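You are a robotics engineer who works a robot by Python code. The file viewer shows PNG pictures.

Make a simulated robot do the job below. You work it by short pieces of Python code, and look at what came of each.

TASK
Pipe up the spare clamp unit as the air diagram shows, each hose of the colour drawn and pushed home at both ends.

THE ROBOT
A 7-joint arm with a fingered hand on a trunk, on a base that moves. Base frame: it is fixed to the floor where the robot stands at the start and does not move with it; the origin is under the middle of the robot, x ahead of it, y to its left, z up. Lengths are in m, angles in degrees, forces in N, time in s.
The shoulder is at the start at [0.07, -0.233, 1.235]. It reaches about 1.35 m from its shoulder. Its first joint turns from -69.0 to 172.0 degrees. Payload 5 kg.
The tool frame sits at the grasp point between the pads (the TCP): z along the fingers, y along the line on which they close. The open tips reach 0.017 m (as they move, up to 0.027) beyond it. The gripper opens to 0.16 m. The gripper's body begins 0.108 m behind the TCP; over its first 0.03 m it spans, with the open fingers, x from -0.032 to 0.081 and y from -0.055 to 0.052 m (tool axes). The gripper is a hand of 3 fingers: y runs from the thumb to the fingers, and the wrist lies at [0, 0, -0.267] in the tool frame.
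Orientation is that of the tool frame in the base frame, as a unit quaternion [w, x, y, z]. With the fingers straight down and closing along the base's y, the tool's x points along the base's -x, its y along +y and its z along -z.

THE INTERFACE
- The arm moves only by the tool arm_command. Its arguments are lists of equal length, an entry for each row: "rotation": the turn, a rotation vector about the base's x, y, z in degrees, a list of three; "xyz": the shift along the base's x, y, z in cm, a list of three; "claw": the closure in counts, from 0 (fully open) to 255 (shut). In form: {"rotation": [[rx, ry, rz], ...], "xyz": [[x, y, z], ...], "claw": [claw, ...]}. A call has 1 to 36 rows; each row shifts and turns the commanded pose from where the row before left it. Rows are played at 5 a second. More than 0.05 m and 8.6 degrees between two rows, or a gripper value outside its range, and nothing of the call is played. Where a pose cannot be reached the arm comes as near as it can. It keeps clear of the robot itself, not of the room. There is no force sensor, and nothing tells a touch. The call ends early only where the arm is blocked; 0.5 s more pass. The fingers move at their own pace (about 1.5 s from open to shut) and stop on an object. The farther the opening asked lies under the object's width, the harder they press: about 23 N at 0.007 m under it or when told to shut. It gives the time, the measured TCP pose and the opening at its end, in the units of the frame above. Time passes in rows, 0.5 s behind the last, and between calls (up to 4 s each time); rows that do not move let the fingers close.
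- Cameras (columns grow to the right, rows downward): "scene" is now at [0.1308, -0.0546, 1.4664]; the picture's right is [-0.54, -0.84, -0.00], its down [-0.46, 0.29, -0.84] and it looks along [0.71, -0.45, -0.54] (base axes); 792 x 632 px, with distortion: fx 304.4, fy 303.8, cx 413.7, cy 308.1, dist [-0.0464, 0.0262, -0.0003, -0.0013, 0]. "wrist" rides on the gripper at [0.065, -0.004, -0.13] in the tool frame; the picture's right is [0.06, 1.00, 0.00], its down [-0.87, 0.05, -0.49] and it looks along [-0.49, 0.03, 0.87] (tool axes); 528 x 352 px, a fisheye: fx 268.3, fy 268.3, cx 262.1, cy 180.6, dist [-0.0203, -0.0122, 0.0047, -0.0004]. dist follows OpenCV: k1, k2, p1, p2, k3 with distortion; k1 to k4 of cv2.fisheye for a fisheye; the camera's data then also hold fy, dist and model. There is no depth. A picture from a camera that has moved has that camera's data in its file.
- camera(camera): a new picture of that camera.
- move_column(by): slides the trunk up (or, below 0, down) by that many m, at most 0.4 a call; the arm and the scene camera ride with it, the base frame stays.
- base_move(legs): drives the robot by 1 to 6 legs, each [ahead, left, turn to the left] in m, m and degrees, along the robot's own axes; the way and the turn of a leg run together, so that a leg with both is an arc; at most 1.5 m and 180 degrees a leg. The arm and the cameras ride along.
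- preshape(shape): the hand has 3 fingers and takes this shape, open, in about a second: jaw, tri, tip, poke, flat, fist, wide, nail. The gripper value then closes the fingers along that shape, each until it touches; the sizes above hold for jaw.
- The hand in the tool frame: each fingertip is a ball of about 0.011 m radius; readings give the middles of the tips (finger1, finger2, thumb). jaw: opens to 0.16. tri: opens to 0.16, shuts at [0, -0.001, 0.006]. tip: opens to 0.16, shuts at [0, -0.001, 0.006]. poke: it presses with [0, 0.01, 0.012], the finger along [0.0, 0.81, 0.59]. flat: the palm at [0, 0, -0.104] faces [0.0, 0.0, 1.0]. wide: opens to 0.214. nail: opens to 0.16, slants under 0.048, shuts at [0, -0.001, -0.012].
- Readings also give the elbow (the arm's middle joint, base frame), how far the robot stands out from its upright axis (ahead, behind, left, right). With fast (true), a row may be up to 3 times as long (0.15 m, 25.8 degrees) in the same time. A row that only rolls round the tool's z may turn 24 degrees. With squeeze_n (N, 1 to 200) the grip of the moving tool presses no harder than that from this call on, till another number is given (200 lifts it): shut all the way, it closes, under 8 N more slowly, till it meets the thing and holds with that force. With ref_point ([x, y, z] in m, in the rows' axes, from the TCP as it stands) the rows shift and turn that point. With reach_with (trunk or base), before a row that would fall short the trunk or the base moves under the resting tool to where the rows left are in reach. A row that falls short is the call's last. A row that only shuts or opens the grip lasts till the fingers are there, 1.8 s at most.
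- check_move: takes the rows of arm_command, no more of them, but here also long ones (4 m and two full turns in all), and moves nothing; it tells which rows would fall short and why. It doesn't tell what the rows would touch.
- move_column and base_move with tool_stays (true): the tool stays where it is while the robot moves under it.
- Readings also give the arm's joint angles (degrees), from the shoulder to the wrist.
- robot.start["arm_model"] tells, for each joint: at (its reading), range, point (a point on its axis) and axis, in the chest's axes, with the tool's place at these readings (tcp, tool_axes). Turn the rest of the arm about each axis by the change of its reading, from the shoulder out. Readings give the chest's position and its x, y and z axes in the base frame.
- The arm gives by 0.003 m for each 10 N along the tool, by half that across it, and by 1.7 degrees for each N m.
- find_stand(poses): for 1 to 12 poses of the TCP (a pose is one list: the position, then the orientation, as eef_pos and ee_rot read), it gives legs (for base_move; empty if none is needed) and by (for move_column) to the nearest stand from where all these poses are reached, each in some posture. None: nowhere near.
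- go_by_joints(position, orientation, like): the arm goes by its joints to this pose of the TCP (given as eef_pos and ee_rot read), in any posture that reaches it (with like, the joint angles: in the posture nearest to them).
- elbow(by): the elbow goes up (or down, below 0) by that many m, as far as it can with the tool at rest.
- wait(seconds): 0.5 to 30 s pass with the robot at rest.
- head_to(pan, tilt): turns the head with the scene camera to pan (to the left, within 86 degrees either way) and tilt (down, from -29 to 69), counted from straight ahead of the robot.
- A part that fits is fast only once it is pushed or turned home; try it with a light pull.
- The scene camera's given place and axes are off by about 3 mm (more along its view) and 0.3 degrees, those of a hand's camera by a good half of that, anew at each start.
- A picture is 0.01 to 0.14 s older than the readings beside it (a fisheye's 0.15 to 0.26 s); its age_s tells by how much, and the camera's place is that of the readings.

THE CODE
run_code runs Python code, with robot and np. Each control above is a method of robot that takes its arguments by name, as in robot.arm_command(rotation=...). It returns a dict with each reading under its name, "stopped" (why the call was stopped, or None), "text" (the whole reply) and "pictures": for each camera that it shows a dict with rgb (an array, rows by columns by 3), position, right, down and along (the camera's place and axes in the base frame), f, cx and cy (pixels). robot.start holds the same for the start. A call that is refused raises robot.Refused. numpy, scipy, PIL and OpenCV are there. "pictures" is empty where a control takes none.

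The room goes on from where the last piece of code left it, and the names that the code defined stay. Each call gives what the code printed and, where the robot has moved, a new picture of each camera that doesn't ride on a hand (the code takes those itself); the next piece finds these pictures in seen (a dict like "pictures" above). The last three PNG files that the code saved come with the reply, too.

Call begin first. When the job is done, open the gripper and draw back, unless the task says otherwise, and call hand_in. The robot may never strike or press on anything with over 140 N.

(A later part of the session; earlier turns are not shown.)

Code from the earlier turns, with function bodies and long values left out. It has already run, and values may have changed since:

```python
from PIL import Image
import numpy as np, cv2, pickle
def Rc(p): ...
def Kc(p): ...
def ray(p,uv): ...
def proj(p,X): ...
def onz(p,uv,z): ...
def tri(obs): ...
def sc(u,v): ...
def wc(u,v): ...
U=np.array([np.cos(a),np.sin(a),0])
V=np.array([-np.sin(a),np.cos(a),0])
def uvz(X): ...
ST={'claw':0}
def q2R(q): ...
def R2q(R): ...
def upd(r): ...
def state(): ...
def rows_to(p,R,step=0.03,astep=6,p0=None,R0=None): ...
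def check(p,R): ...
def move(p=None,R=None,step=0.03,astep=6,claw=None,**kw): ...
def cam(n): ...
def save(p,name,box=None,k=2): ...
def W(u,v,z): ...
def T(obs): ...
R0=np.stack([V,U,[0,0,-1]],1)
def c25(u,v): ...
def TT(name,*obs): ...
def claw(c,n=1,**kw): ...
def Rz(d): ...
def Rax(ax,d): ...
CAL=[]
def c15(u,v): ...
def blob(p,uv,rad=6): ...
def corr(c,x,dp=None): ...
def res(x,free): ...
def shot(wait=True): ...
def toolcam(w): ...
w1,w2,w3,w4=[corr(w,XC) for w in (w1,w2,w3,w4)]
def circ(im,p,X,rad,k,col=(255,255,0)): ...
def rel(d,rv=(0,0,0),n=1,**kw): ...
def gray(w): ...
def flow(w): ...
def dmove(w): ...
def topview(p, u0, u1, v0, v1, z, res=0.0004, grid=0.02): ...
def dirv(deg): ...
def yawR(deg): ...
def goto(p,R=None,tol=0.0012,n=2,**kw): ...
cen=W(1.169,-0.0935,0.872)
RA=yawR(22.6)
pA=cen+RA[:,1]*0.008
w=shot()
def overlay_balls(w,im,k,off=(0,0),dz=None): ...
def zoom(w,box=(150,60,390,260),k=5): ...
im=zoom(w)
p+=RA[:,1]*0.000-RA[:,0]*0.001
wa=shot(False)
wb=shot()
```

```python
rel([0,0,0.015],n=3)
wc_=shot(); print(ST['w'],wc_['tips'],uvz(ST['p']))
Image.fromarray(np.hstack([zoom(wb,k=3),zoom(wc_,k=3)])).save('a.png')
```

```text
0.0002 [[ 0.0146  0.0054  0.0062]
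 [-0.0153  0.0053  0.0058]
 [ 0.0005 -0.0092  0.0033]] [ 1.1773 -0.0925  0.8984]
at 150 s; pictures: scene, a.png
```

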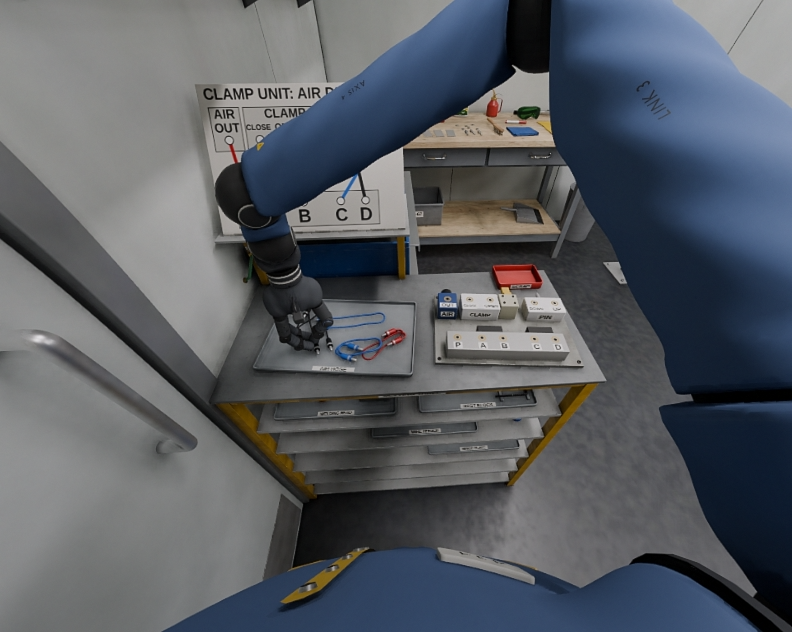

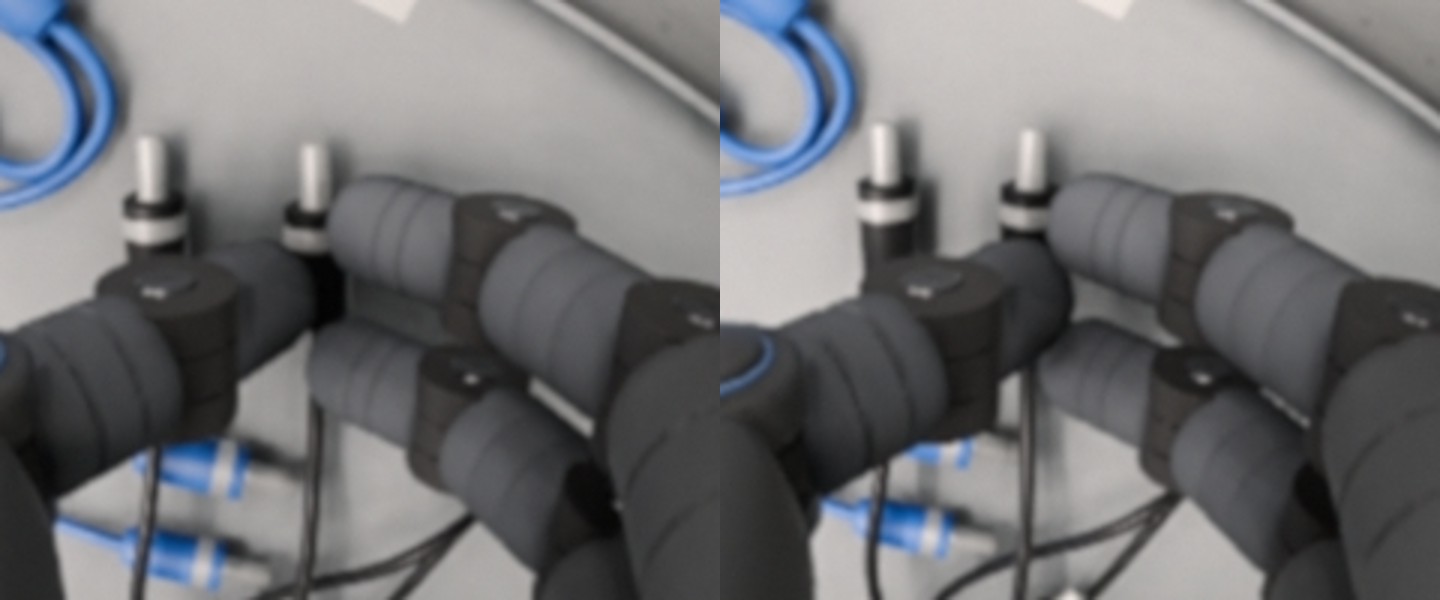

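```python
claw(218)
cen=W(1.1695,-0.0933,0.872)
w=shot()
Image.fromarray(topview(w,1.11,1.23,-0.14,-0.05,0.870,0.00015,0.01)).save('b.png')
p=cen+RA[:,1]*0.0065+RA[:,0]*0.002; p[2]=0.895
goto(p,RA)
for i in range(6):
    rel([0,0,-0.0025]); print(uvz(ST['p']),np.array(ST['r']['fingertips'])[:,2])
wa=shot(False)
claw(236,n=2,squeeze_n=4)
wb=shot(); print(uvz(ST['p']))
Image.fromarray(np.hstack([zoom(wa,k=3),zoom(wb,k=3)])).save('a.png')
```

```text
claw 218 w 0.024 [[0.0151, 0.0226, 0.0065], [-0.0149, 0.0217, 0.0055], [0.0001, -0.0228, 0.0045]]
at [ 1.0597 -0.5121  0.8954] err mm [-0.7  1.2  0.4] deg 0.5 w 0.0242 J [115.3, -5.6, -113.7, 106.3, -58.2, 16.6, 89.9]
[ 1.1739 -0.0888  0.8936] [0.0065 0.0055 0.0055]
[ 1.1732 -0.0898  0.8906] [0.0065 0.0055 0.0055]
[ 1.1742 -0.088   0.8889] [0.0065 0.0055 0.0055]
[ 1.1742 -0.0893  0.8879] [0.0065 0.0055 0.0055]
[ 1.1742 -0.0899  0.8842] [0.0065 0.0055 0.0045]
[ 1.1744 -0.089   0.8825] [0.0065 0.0055 0.0039]
claw 236 w 0.0175 [[0.015, 0.0173, 0.0048], [-0.0149, 0.0166, 0.005], [0.0005, -0.0174, 0.0037]]
[ 1.1725 -0.0895  0.8815]
at 157 s; pictures: scene, b.png, a.png
```

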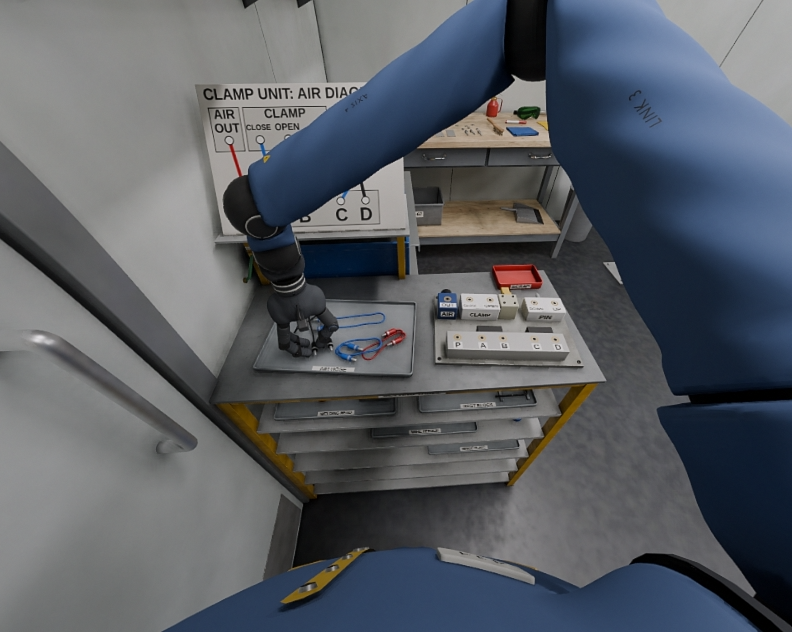

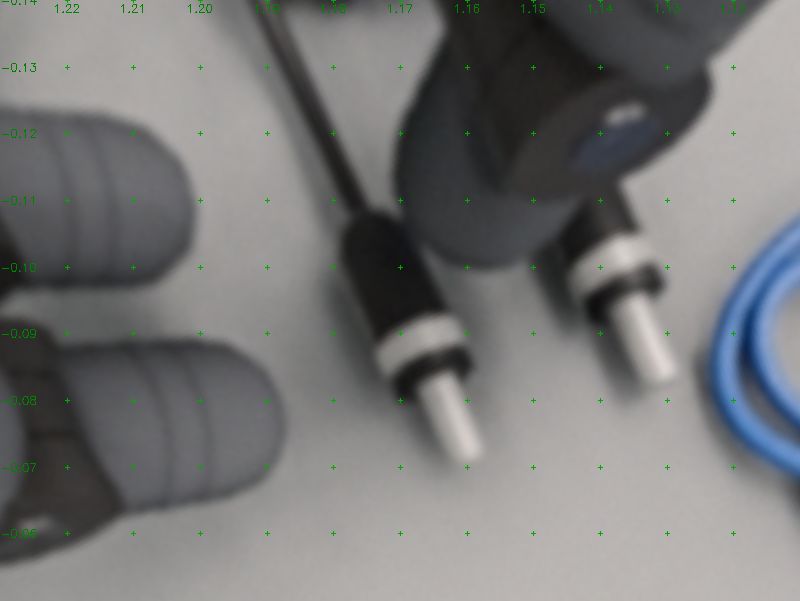

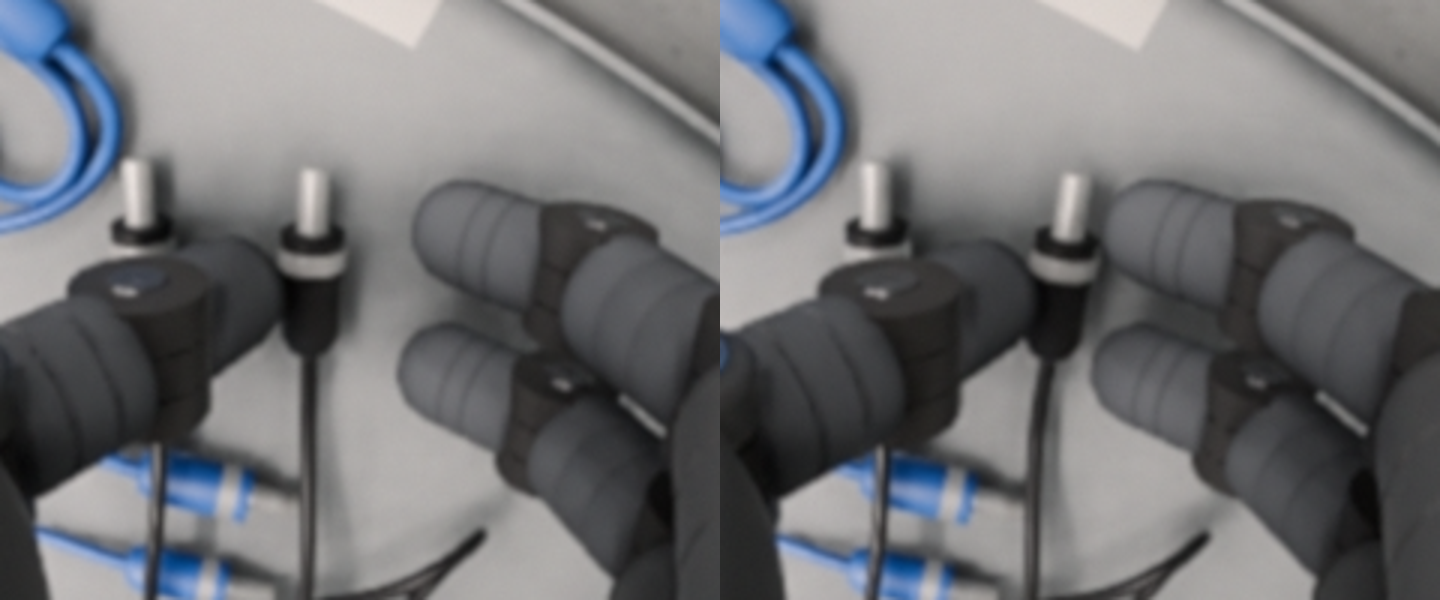

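```python
rel(-RA[:,0]*0.002+[0,0,0.0005])
claw(240,n=4,squeeze_n=10)
wa=shot(); print(uvz(ST['p']))
claw(246,n=4)
wb=shot(); print(uvz(ST['p']))
Image.fromarray(np.hstack([zoom(wa,k=3),zoom(wb,k=3)])).save('a.png')
```

```text
claw 240 w 0.0101 [[0.015, 0.0155, 0.006], [-0.0145, 0.0145, 0.0054], [0.0004, -0.0151, 0.0033]]
[ 1.1741 -0.0898  0.8827]
claw 246 w 0.0077 [[0.0155, 0.0144, 0.0057], [-0.0145, 0.0135, 0.0059], [-0.0001, -0.0138, 0.0044]]
[ 1.1742 -0.0898  0.8828]
at 161 s; pictures: scene, a.png
```

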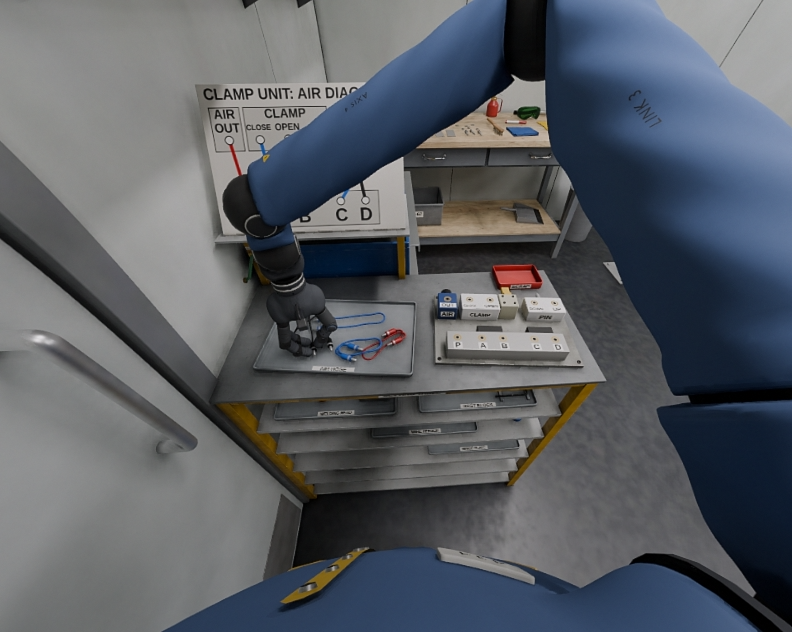

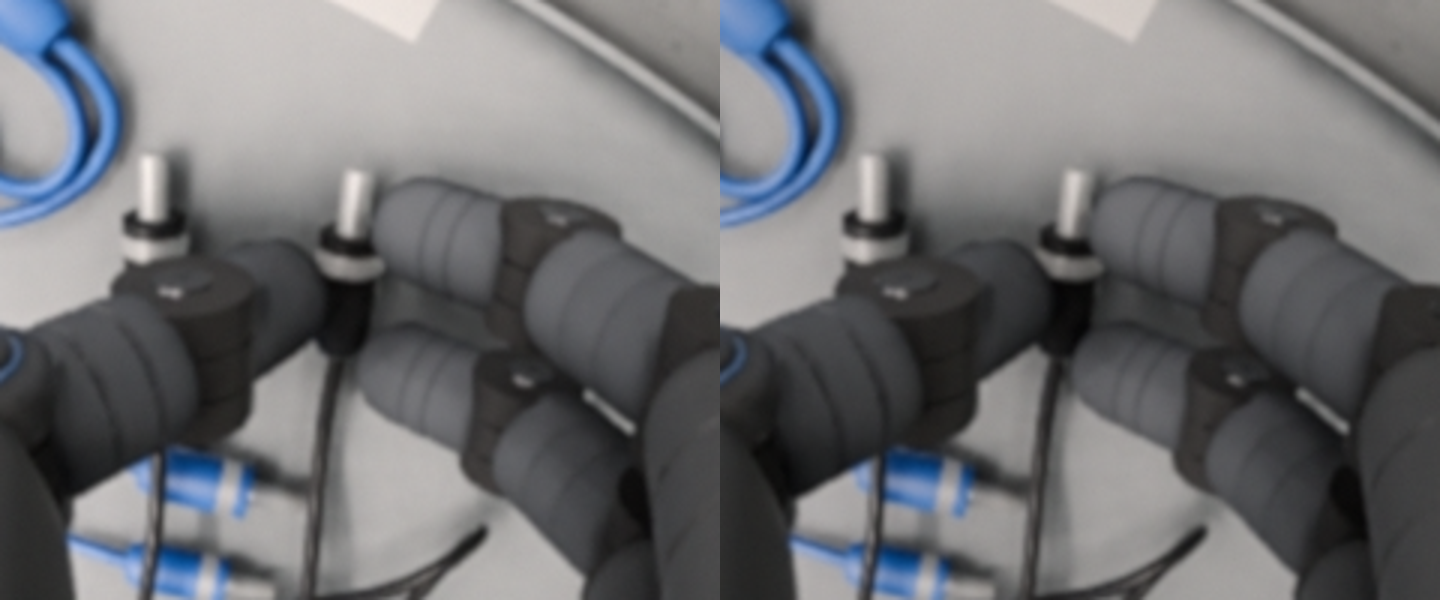

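```python
rel([0,0,0.012],n=3)
wc_=shot(); print(ST['w'],wc_['tips'],uvz(ST['p']))
Image.fromarray(np.hstack([zoom(wb,k=3),zoom(wc_,k=3)])).save('a.png')
```

```text
0.0052 [[ 0.0156  0.0134  0.0057]
 [-0.0149  0.0126  0.0058]
 [ 0.0003 -0.015   0.0048]] [ 1.1748 -0.0926  0.8933]
at 162 s; pictures: scene, a.png
```

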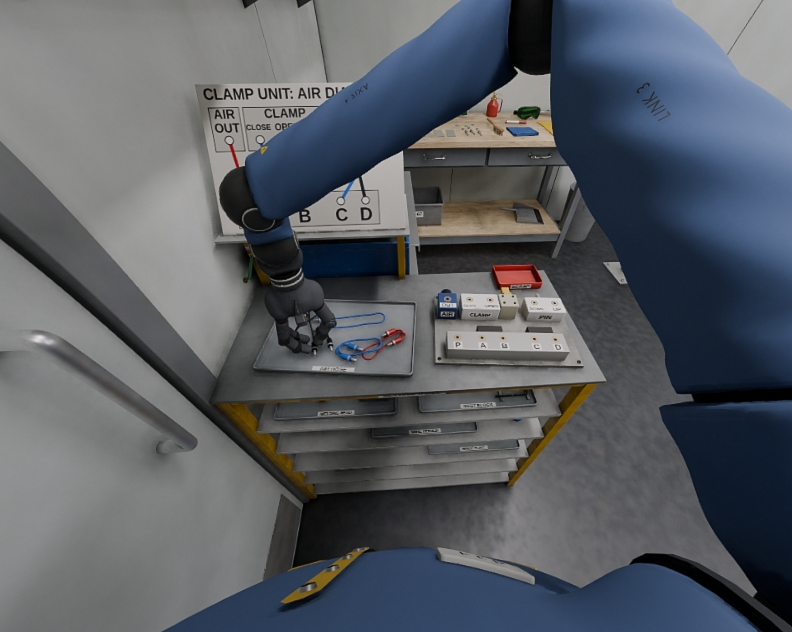

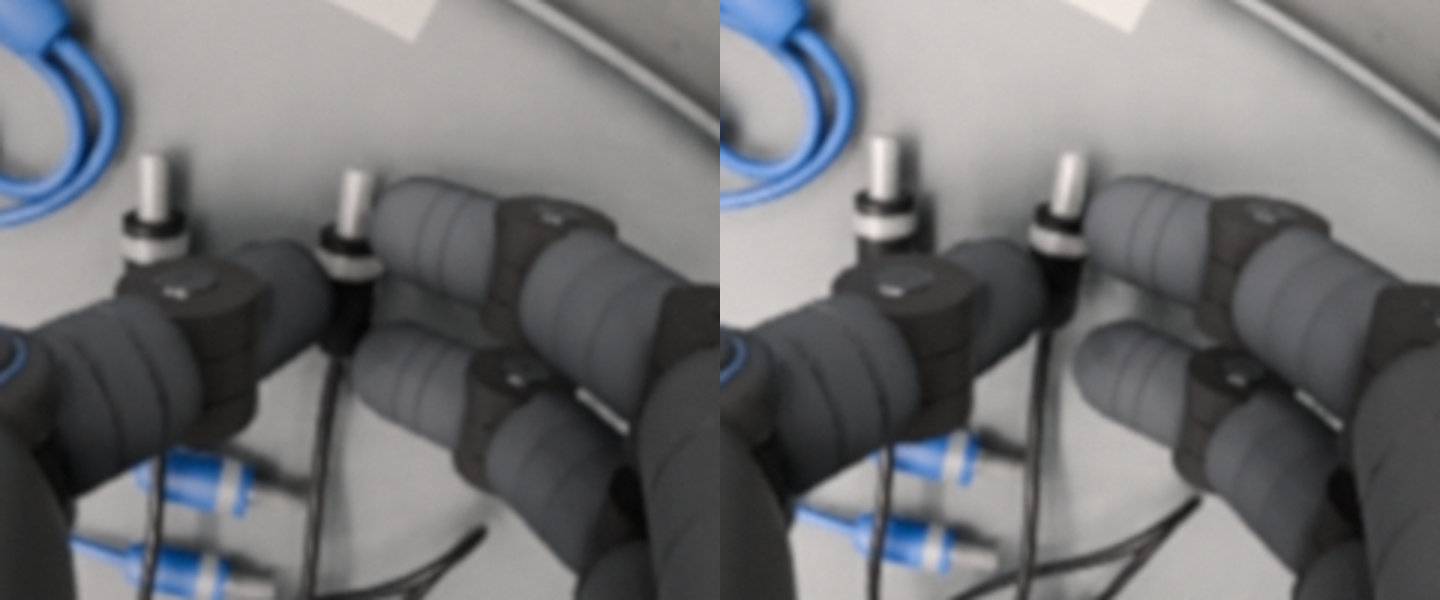

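```python
claw(224)
p=ST['p'].copy(); p[2]=0.883
move(p,RA,step=0.004)
claw(246,n=2)
wa=shot(False)
p1=W(1.20,-0.08,0.8832)
move(p1,yawR(5),step=0.005,astep=4)
wb=shot(False)
move(W(1.235,-0.075,0.8832),yawR(-68),step=0.005,astep=5)
wc_=shot(False)
Image.fromarray(np.hstack([zoom(wa,k=2),zoom(wb,k=2),zoom(wc_,k=2)])).save('a.png')
save(wc_,'b.png',k=2)
```

```text
claw 224 w 0.0187 [[0.0155, 0.02, 0.0073], [-0.0154, 0.0196, 0.0072], [0.0, -0.0228, 0.0049]]
at [ 1.0581 -0.515   0.8825] err mm [-1.   1.7 -0.5] deg 0.3 w 0.0188 J [114.0, -5.7, -114.1, 105.8, -58.4, 15.7, 89.4]
claw 246 w 0.0096 [[0.0152, 0.0134, 0.0045], [-0.0141, 0.0127, 0.0049], [0.0005, -0.0149, 0.0043]]
at [ 1.0861 -0.5144  0.8882] err mm [-1.1 -0.2  5. ] deg 0.4 w 0.0075 J [112.3, -7.5, -111.4, 103.6, -61.5, 15.9, 107.3]
at [ 1.1246 -0.525   0.8815] err mm [ 3.  -2.6 -1.7] deg 1.1 w 0.0059 J [96.0, -7.8, -94.6, 96.7, -83.7, 5.6, 172.9]
at 171 s; pictures: scene, a.png, b.png
```

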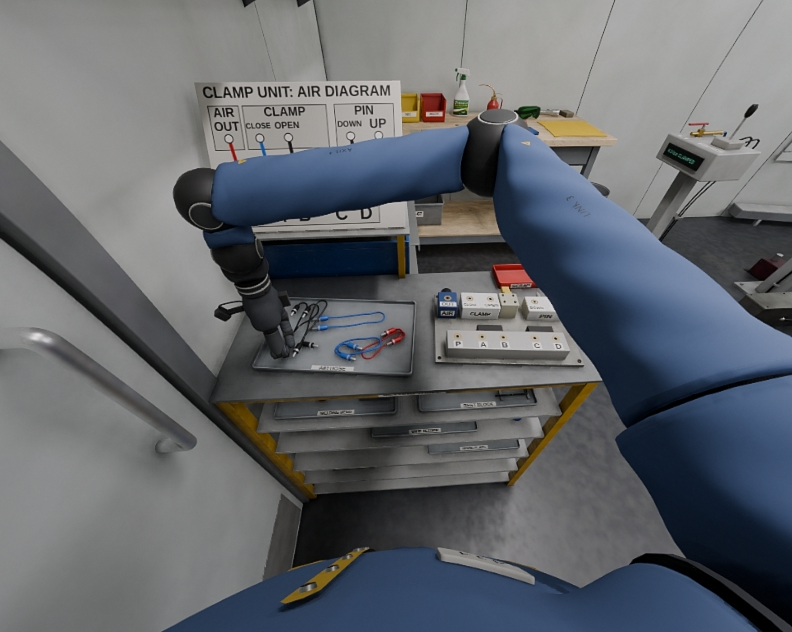

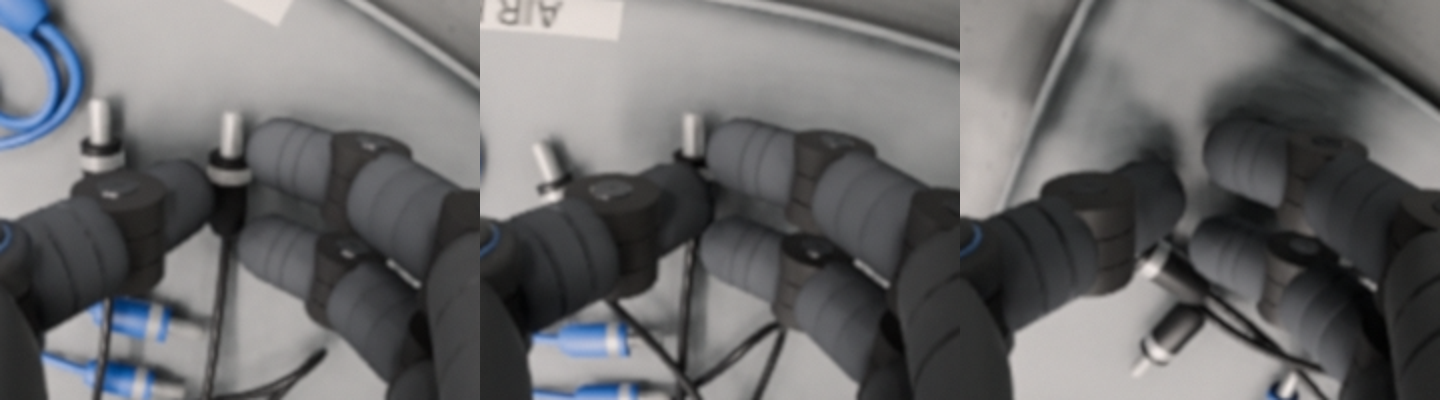

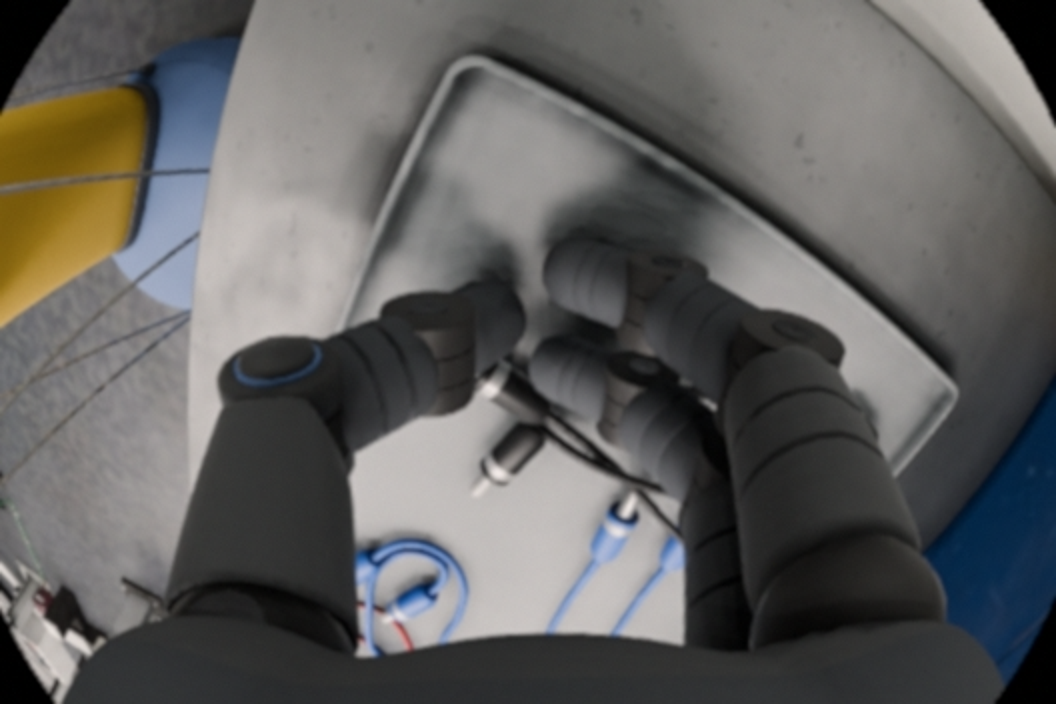

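```python
rel([0,0,0.04],n=3)
claw(0)
move(W(1.15,-0.07,0.93),R0,astep=8)
wa=shot()
move(W(1.21,-0.11,0.91),R0)
wb=shot()
Image.fromarray(topview(wa,1.0,1.32,-0.28,0.0,0.870,0.0003,0.02)).save('a.png')
save(wb,'b.png',k=2.5)
```

```text
claw 0 w 0.1598 [[0.0143, 0.0907, 0.0071], [-0.0147, 0.0914, 0.0054], [-0.0008, -0.0916, 0.0051]]
at [ 1.0436 -0.4858  0.9307] err mm [-0.7  0.8  0.7] deg 0.5 w 0.159 J [112.3, -0.8, -105.8, 110.6, -67.2, 14.8, 112.9]
at [ 1.0853 -0.5467  0.9088] err mm [-0.2 -0.9 -1.2] deg 0.6 w 0.159 J [110.3, -6.9, -108.1, 98.8, -66.7, 17.0, 106.6]
at 179 s; pictures: scene, a.png, b.png
```

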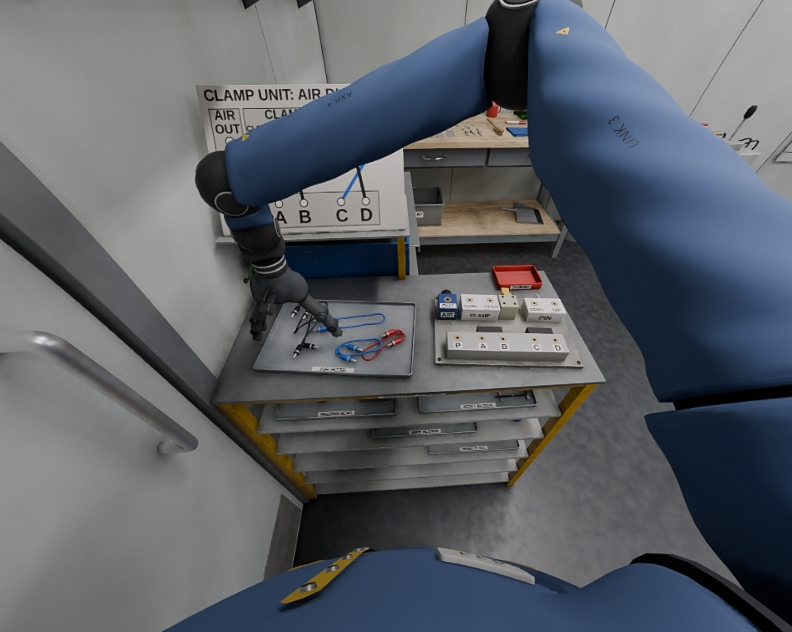

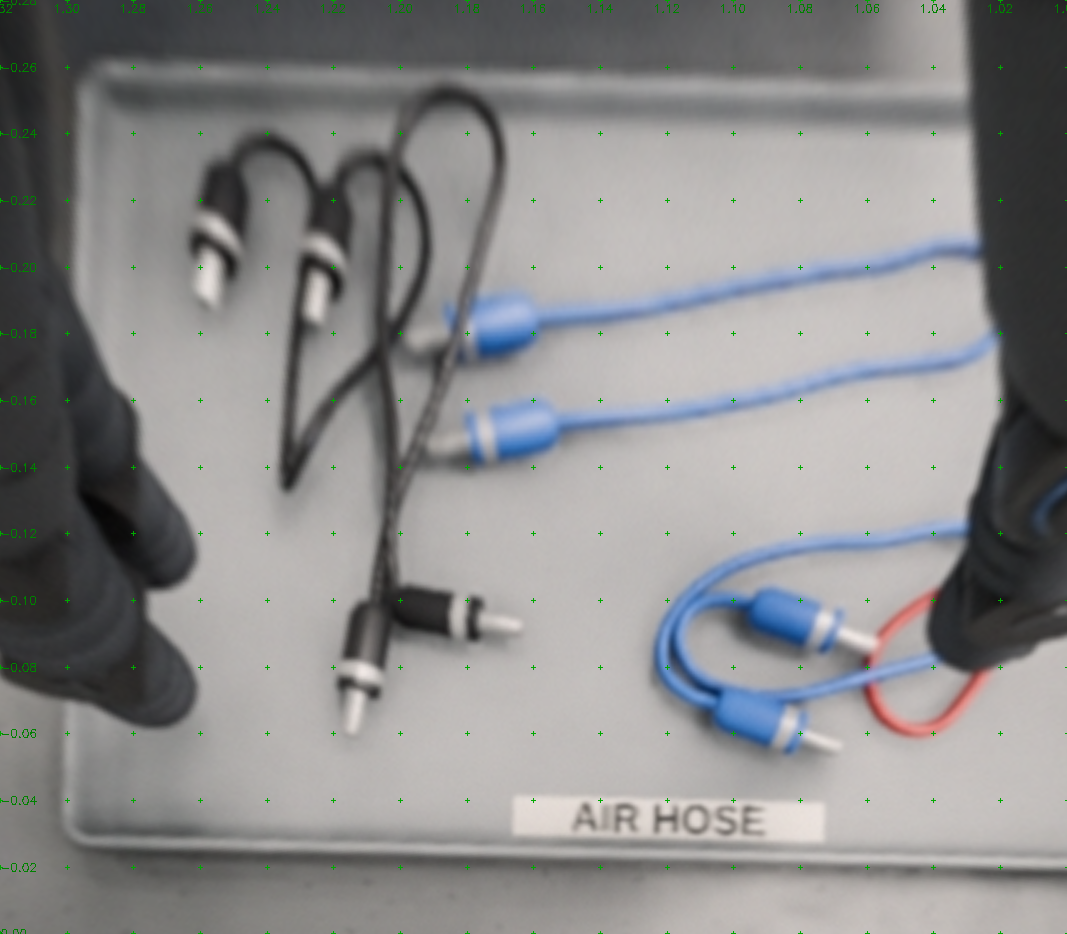

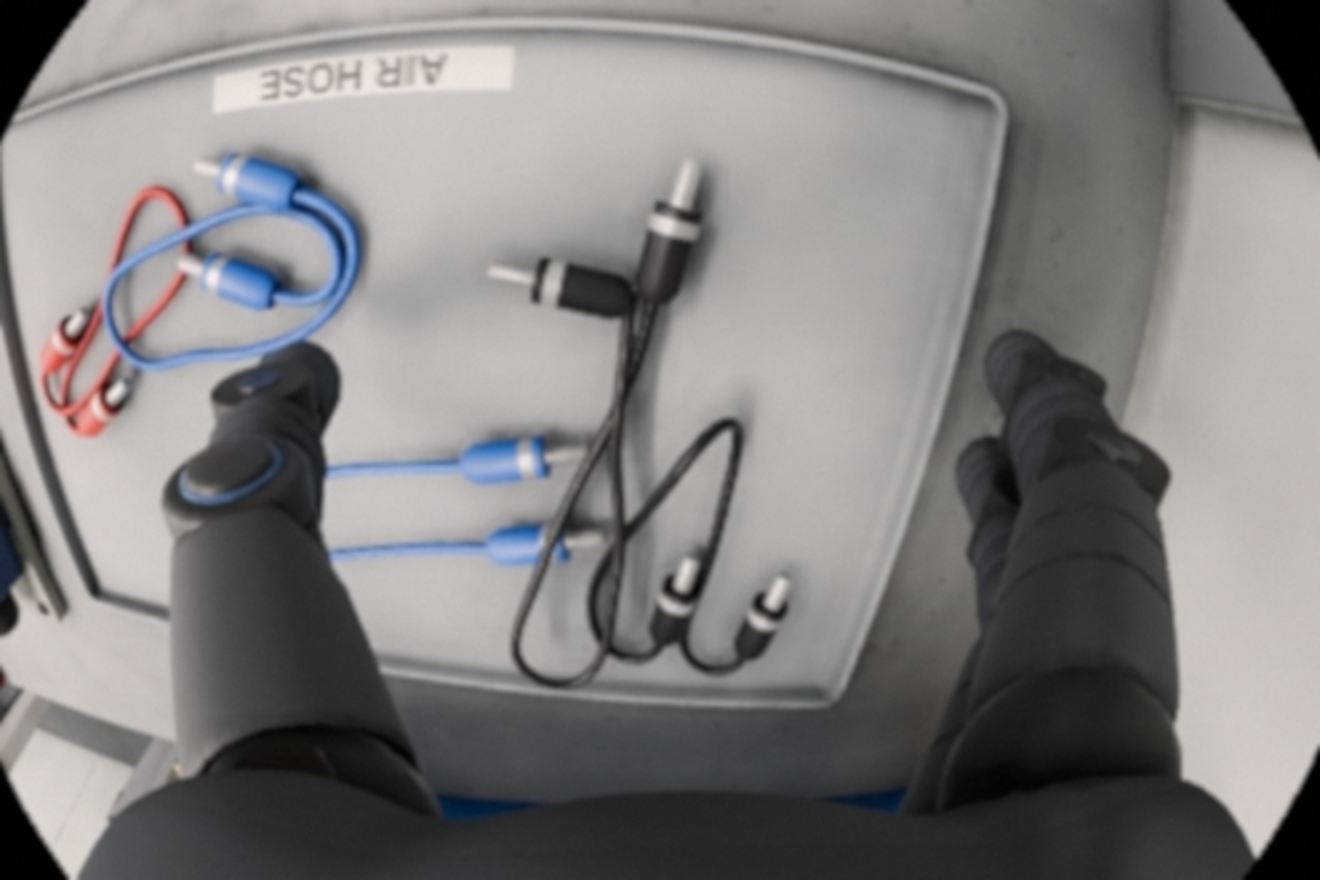

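```python
move(W(1.05,-0.03,1.05),R0,claw=228)
move(W(0.9,0.08,1.25),R0,step=0.04)
print(check(W(0.9,0.18,1.46),R0))
move(W(0.9,0.17,1.45),R0)
robot.head_to(pan=-3,tilt=0)
state()
def sview(k=7,half=(75,45)):
    s=cam('scene'); c=proj(s,ST['p']).astype(int)
    box=(c[0]-half[0],c[1]-half[1],c[0]+half[0],c[1]+half[1])
    im=zoom(s,box,k); im=(255*(im/255.)**0.6).astype(np.uint8)
    s['tp']=ST['p'].copy(); s['tR']=ST['R'].copy(); s['tips']=np.array(ST['r']['fingertips'])
    return s,im,box
s,im,box=sview(6,(110,70)); overlay_balls(s,im,6,box[:2]); Image.fromarray(im).save('a.png'); sa=s; print(s['tips'],s['tR'].T@(s['position']-s['tp']))
upd(robot.preshape(shape='nail')); claw(228); state()
s,im,box=sview(6,(110,70)); overlay_balls(s,im,6,box[:2]); Image.fromarray(im).save('b.png'); sb=s; print(s['tips'])
w=shot(); Image.fromarray(zoom(w)).save('c.png')
```

```text
at [ 0.9657 -0.4121  1.0497] err mm [-0.2  0.6 -0.3] deg 0.4 w 0.0404 J [121.3, 10.7, -98.7, 123.0, -70.6, 23.7, 115.3]
at [ 0.8655 -0.2538  1.2502] err mm [-1.2  1.6  0.2] deg 0.3 w 0.018 J [138.2, 29.2, -84.5, 134.8, -76.1, 49.6, 115.7]
every row is in reach
fingertips at the last pose, as now bent (base frame): [[0.928, -0.157, 1.454], [0.917, -0.185, 1.454], [0.887, -0.157, 1.456]]
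at [ 0.9027 -0.1722  1.4524] err mm [ 3.  -0.5  2.4] deg 0.3 w 0.018 J [166.4, 27.9, -93.2, 120.8, -78.0, 74.7, 100.6]
[[ 0.0148  0.019   0.0052]
 [-0.0156  0.0198  0.0048]
 [ 0.0011 -0.0199  0.0046]] [ 0.1668  0.0155 -0.0669]
claw 228 w 0.0182 [[0.0155, 0.0193, -0.0115], [-0.0148, 0.0185, -0.0127], [0.0002, -0.0202, -0.0125]]
[[ 0.0155  0.0193 -0.0115]
 [-0.0148  0.0185 -0.0127]
 [ 0.0002 -0.0202 -0.0125]]
at 192 s; pictures: scene, a.png, b.png, c.png
```

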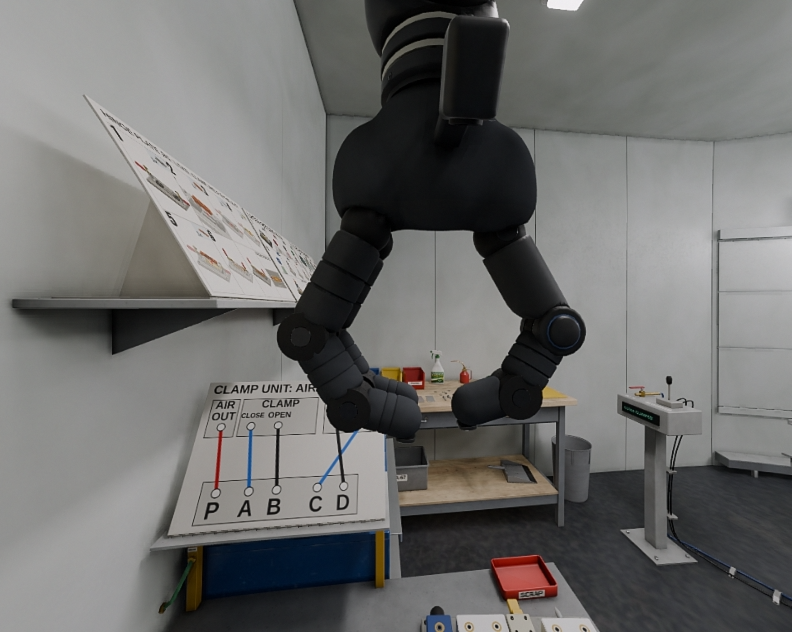

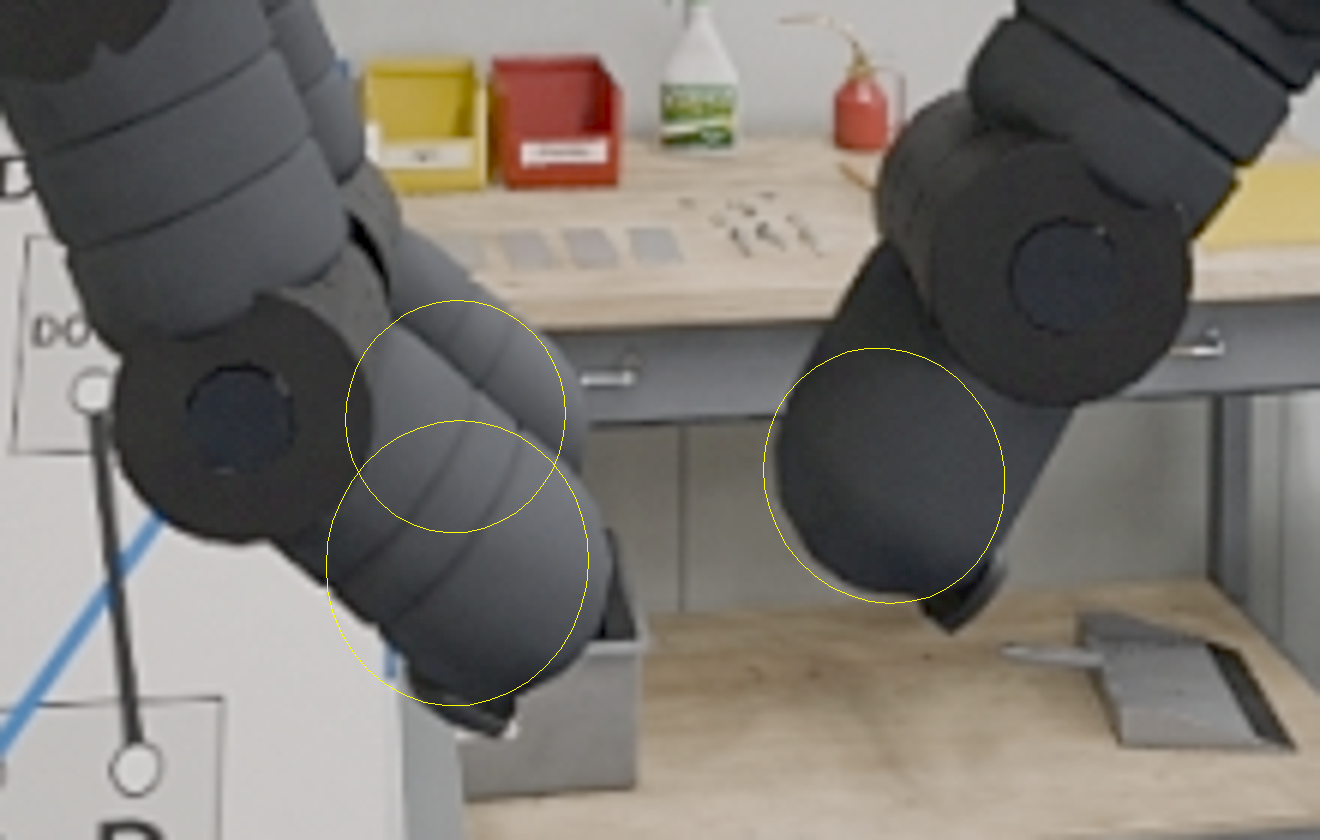

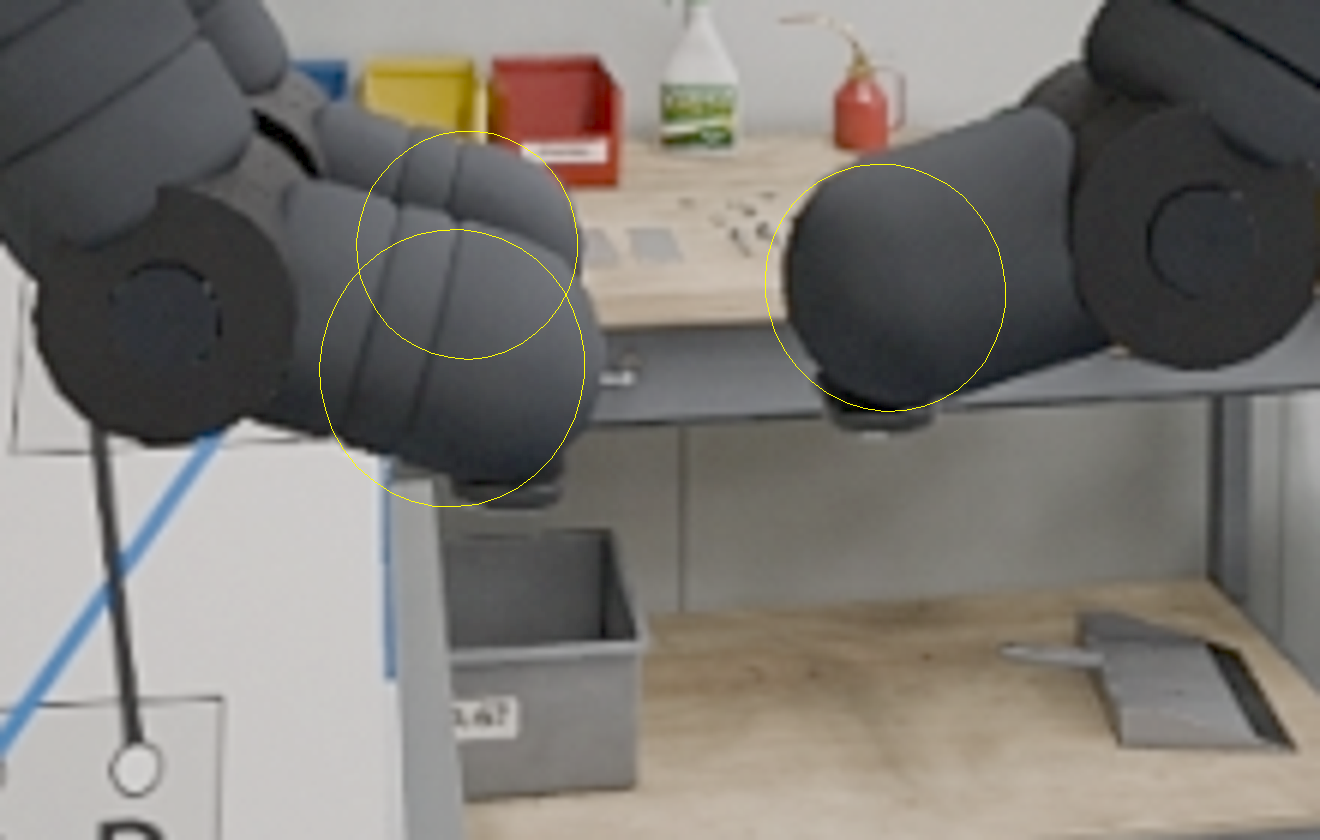

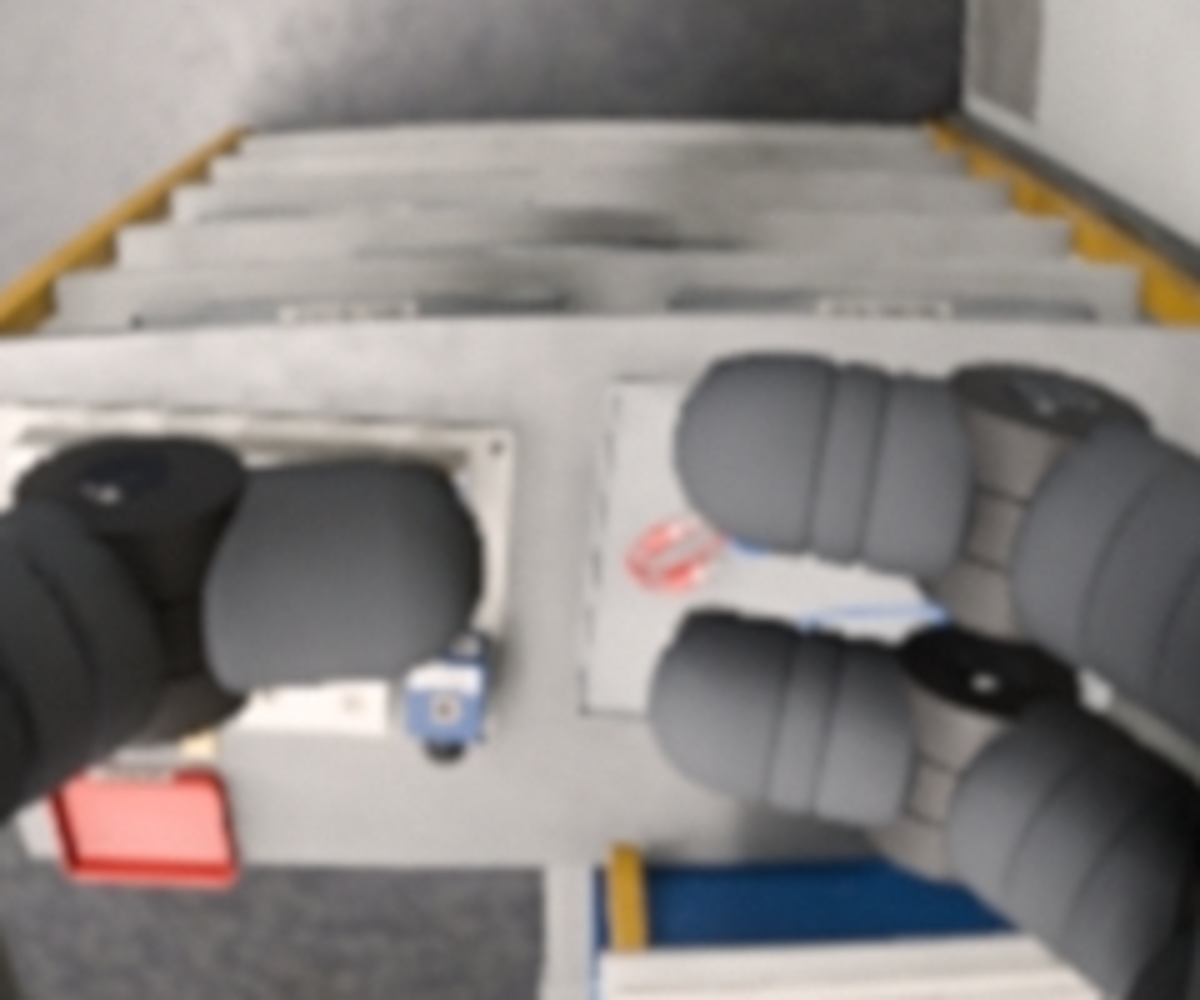

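```python
def intool(s):
    d=dict(s); d['position']=s['tR'].T@(s['position']-s['tp']); d['right'],d['down'],d['along']=(s['tR'].T@Rc(s)).T; return d
st=intool(sa); c=proj(sa,sa['tp']).astype(int); bx=np.array([c[0]-110,c[1]-70])
def onx(p,uv,x):
    d=ray(p,uv); return p['position']+d*(x-p['position'][0])/d[0]
def z6(u,v): return bx+(np.array([u,v])+.5)/6-.5
for n,q,xx in [('f tip',(480,565),0.015),('f nail',(502,737),0.019),('f dj',(240,417),0.026),('f dj edge',(113,417),0.026),('t tip',(893,472),0),('t nail',(952,633),0.004),('t dj',(1065,275),0.012),('t dj edge',(1193,275),0.012)]:
    print(n,onx(st,z6(*q),xx)*1000)
im=(255*(sa['rgb']/255.)**0.6).astype(np.uint8); Image.fromarray(im[0:480,260:620]).resize((1080,1440),Image.BICUBIC).save('a.png')
upd(robot.preshape(shape='tip')); claw(228)
move(W(0.9,0.16,1.50),yawR(80),astep=8); state()
s,im,box=sview(6,(110,70)); overlay_balls(s,im,6,box[:2]); Image.fromarray(im).save('b.png'); sc_=s;print(s['tips'],s['tR'].T@(s['position']-s['tp']))
```

```text
f tip [15.     17.1042  5.6685]
f nail [19.     15.3513 18.1719]
f dj [ 26.      35.4379 -11.6126]
f dj edge [ 26.      45.1964 -11.7596]
t tip [  0.     -21.12     5.0702]
t nail [  4.     -25.6917  18.4096]
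t dj [ 12.     -33.5153 -16.9291]
t dj edge [ 12.     -44.8328 -16.6381]
claw 228 w 0.0173 [[0.0149, 0.0164, 0.0053], [-0.0154, 0.0148, 0.0048], [-0.0004, -0.018, 0.0028]]
at [ 0.8979 -0.178   1.4832] err mm [  1.9   3.  -16.8] deg 24.3 w 0.0174 J [169.8, 26.4, -97.1, 116.3, -83.2, 76.2, 35.9]
[[ 0.0148  0.0174  0.0058]
 [-0.0146  0.0177  0.0063]
 [-0.0001 -0.0214  0.0051]] [ 0.084   0.1539 -0.0368]
at 199 s; pictures: scene, a.png, b.png
```

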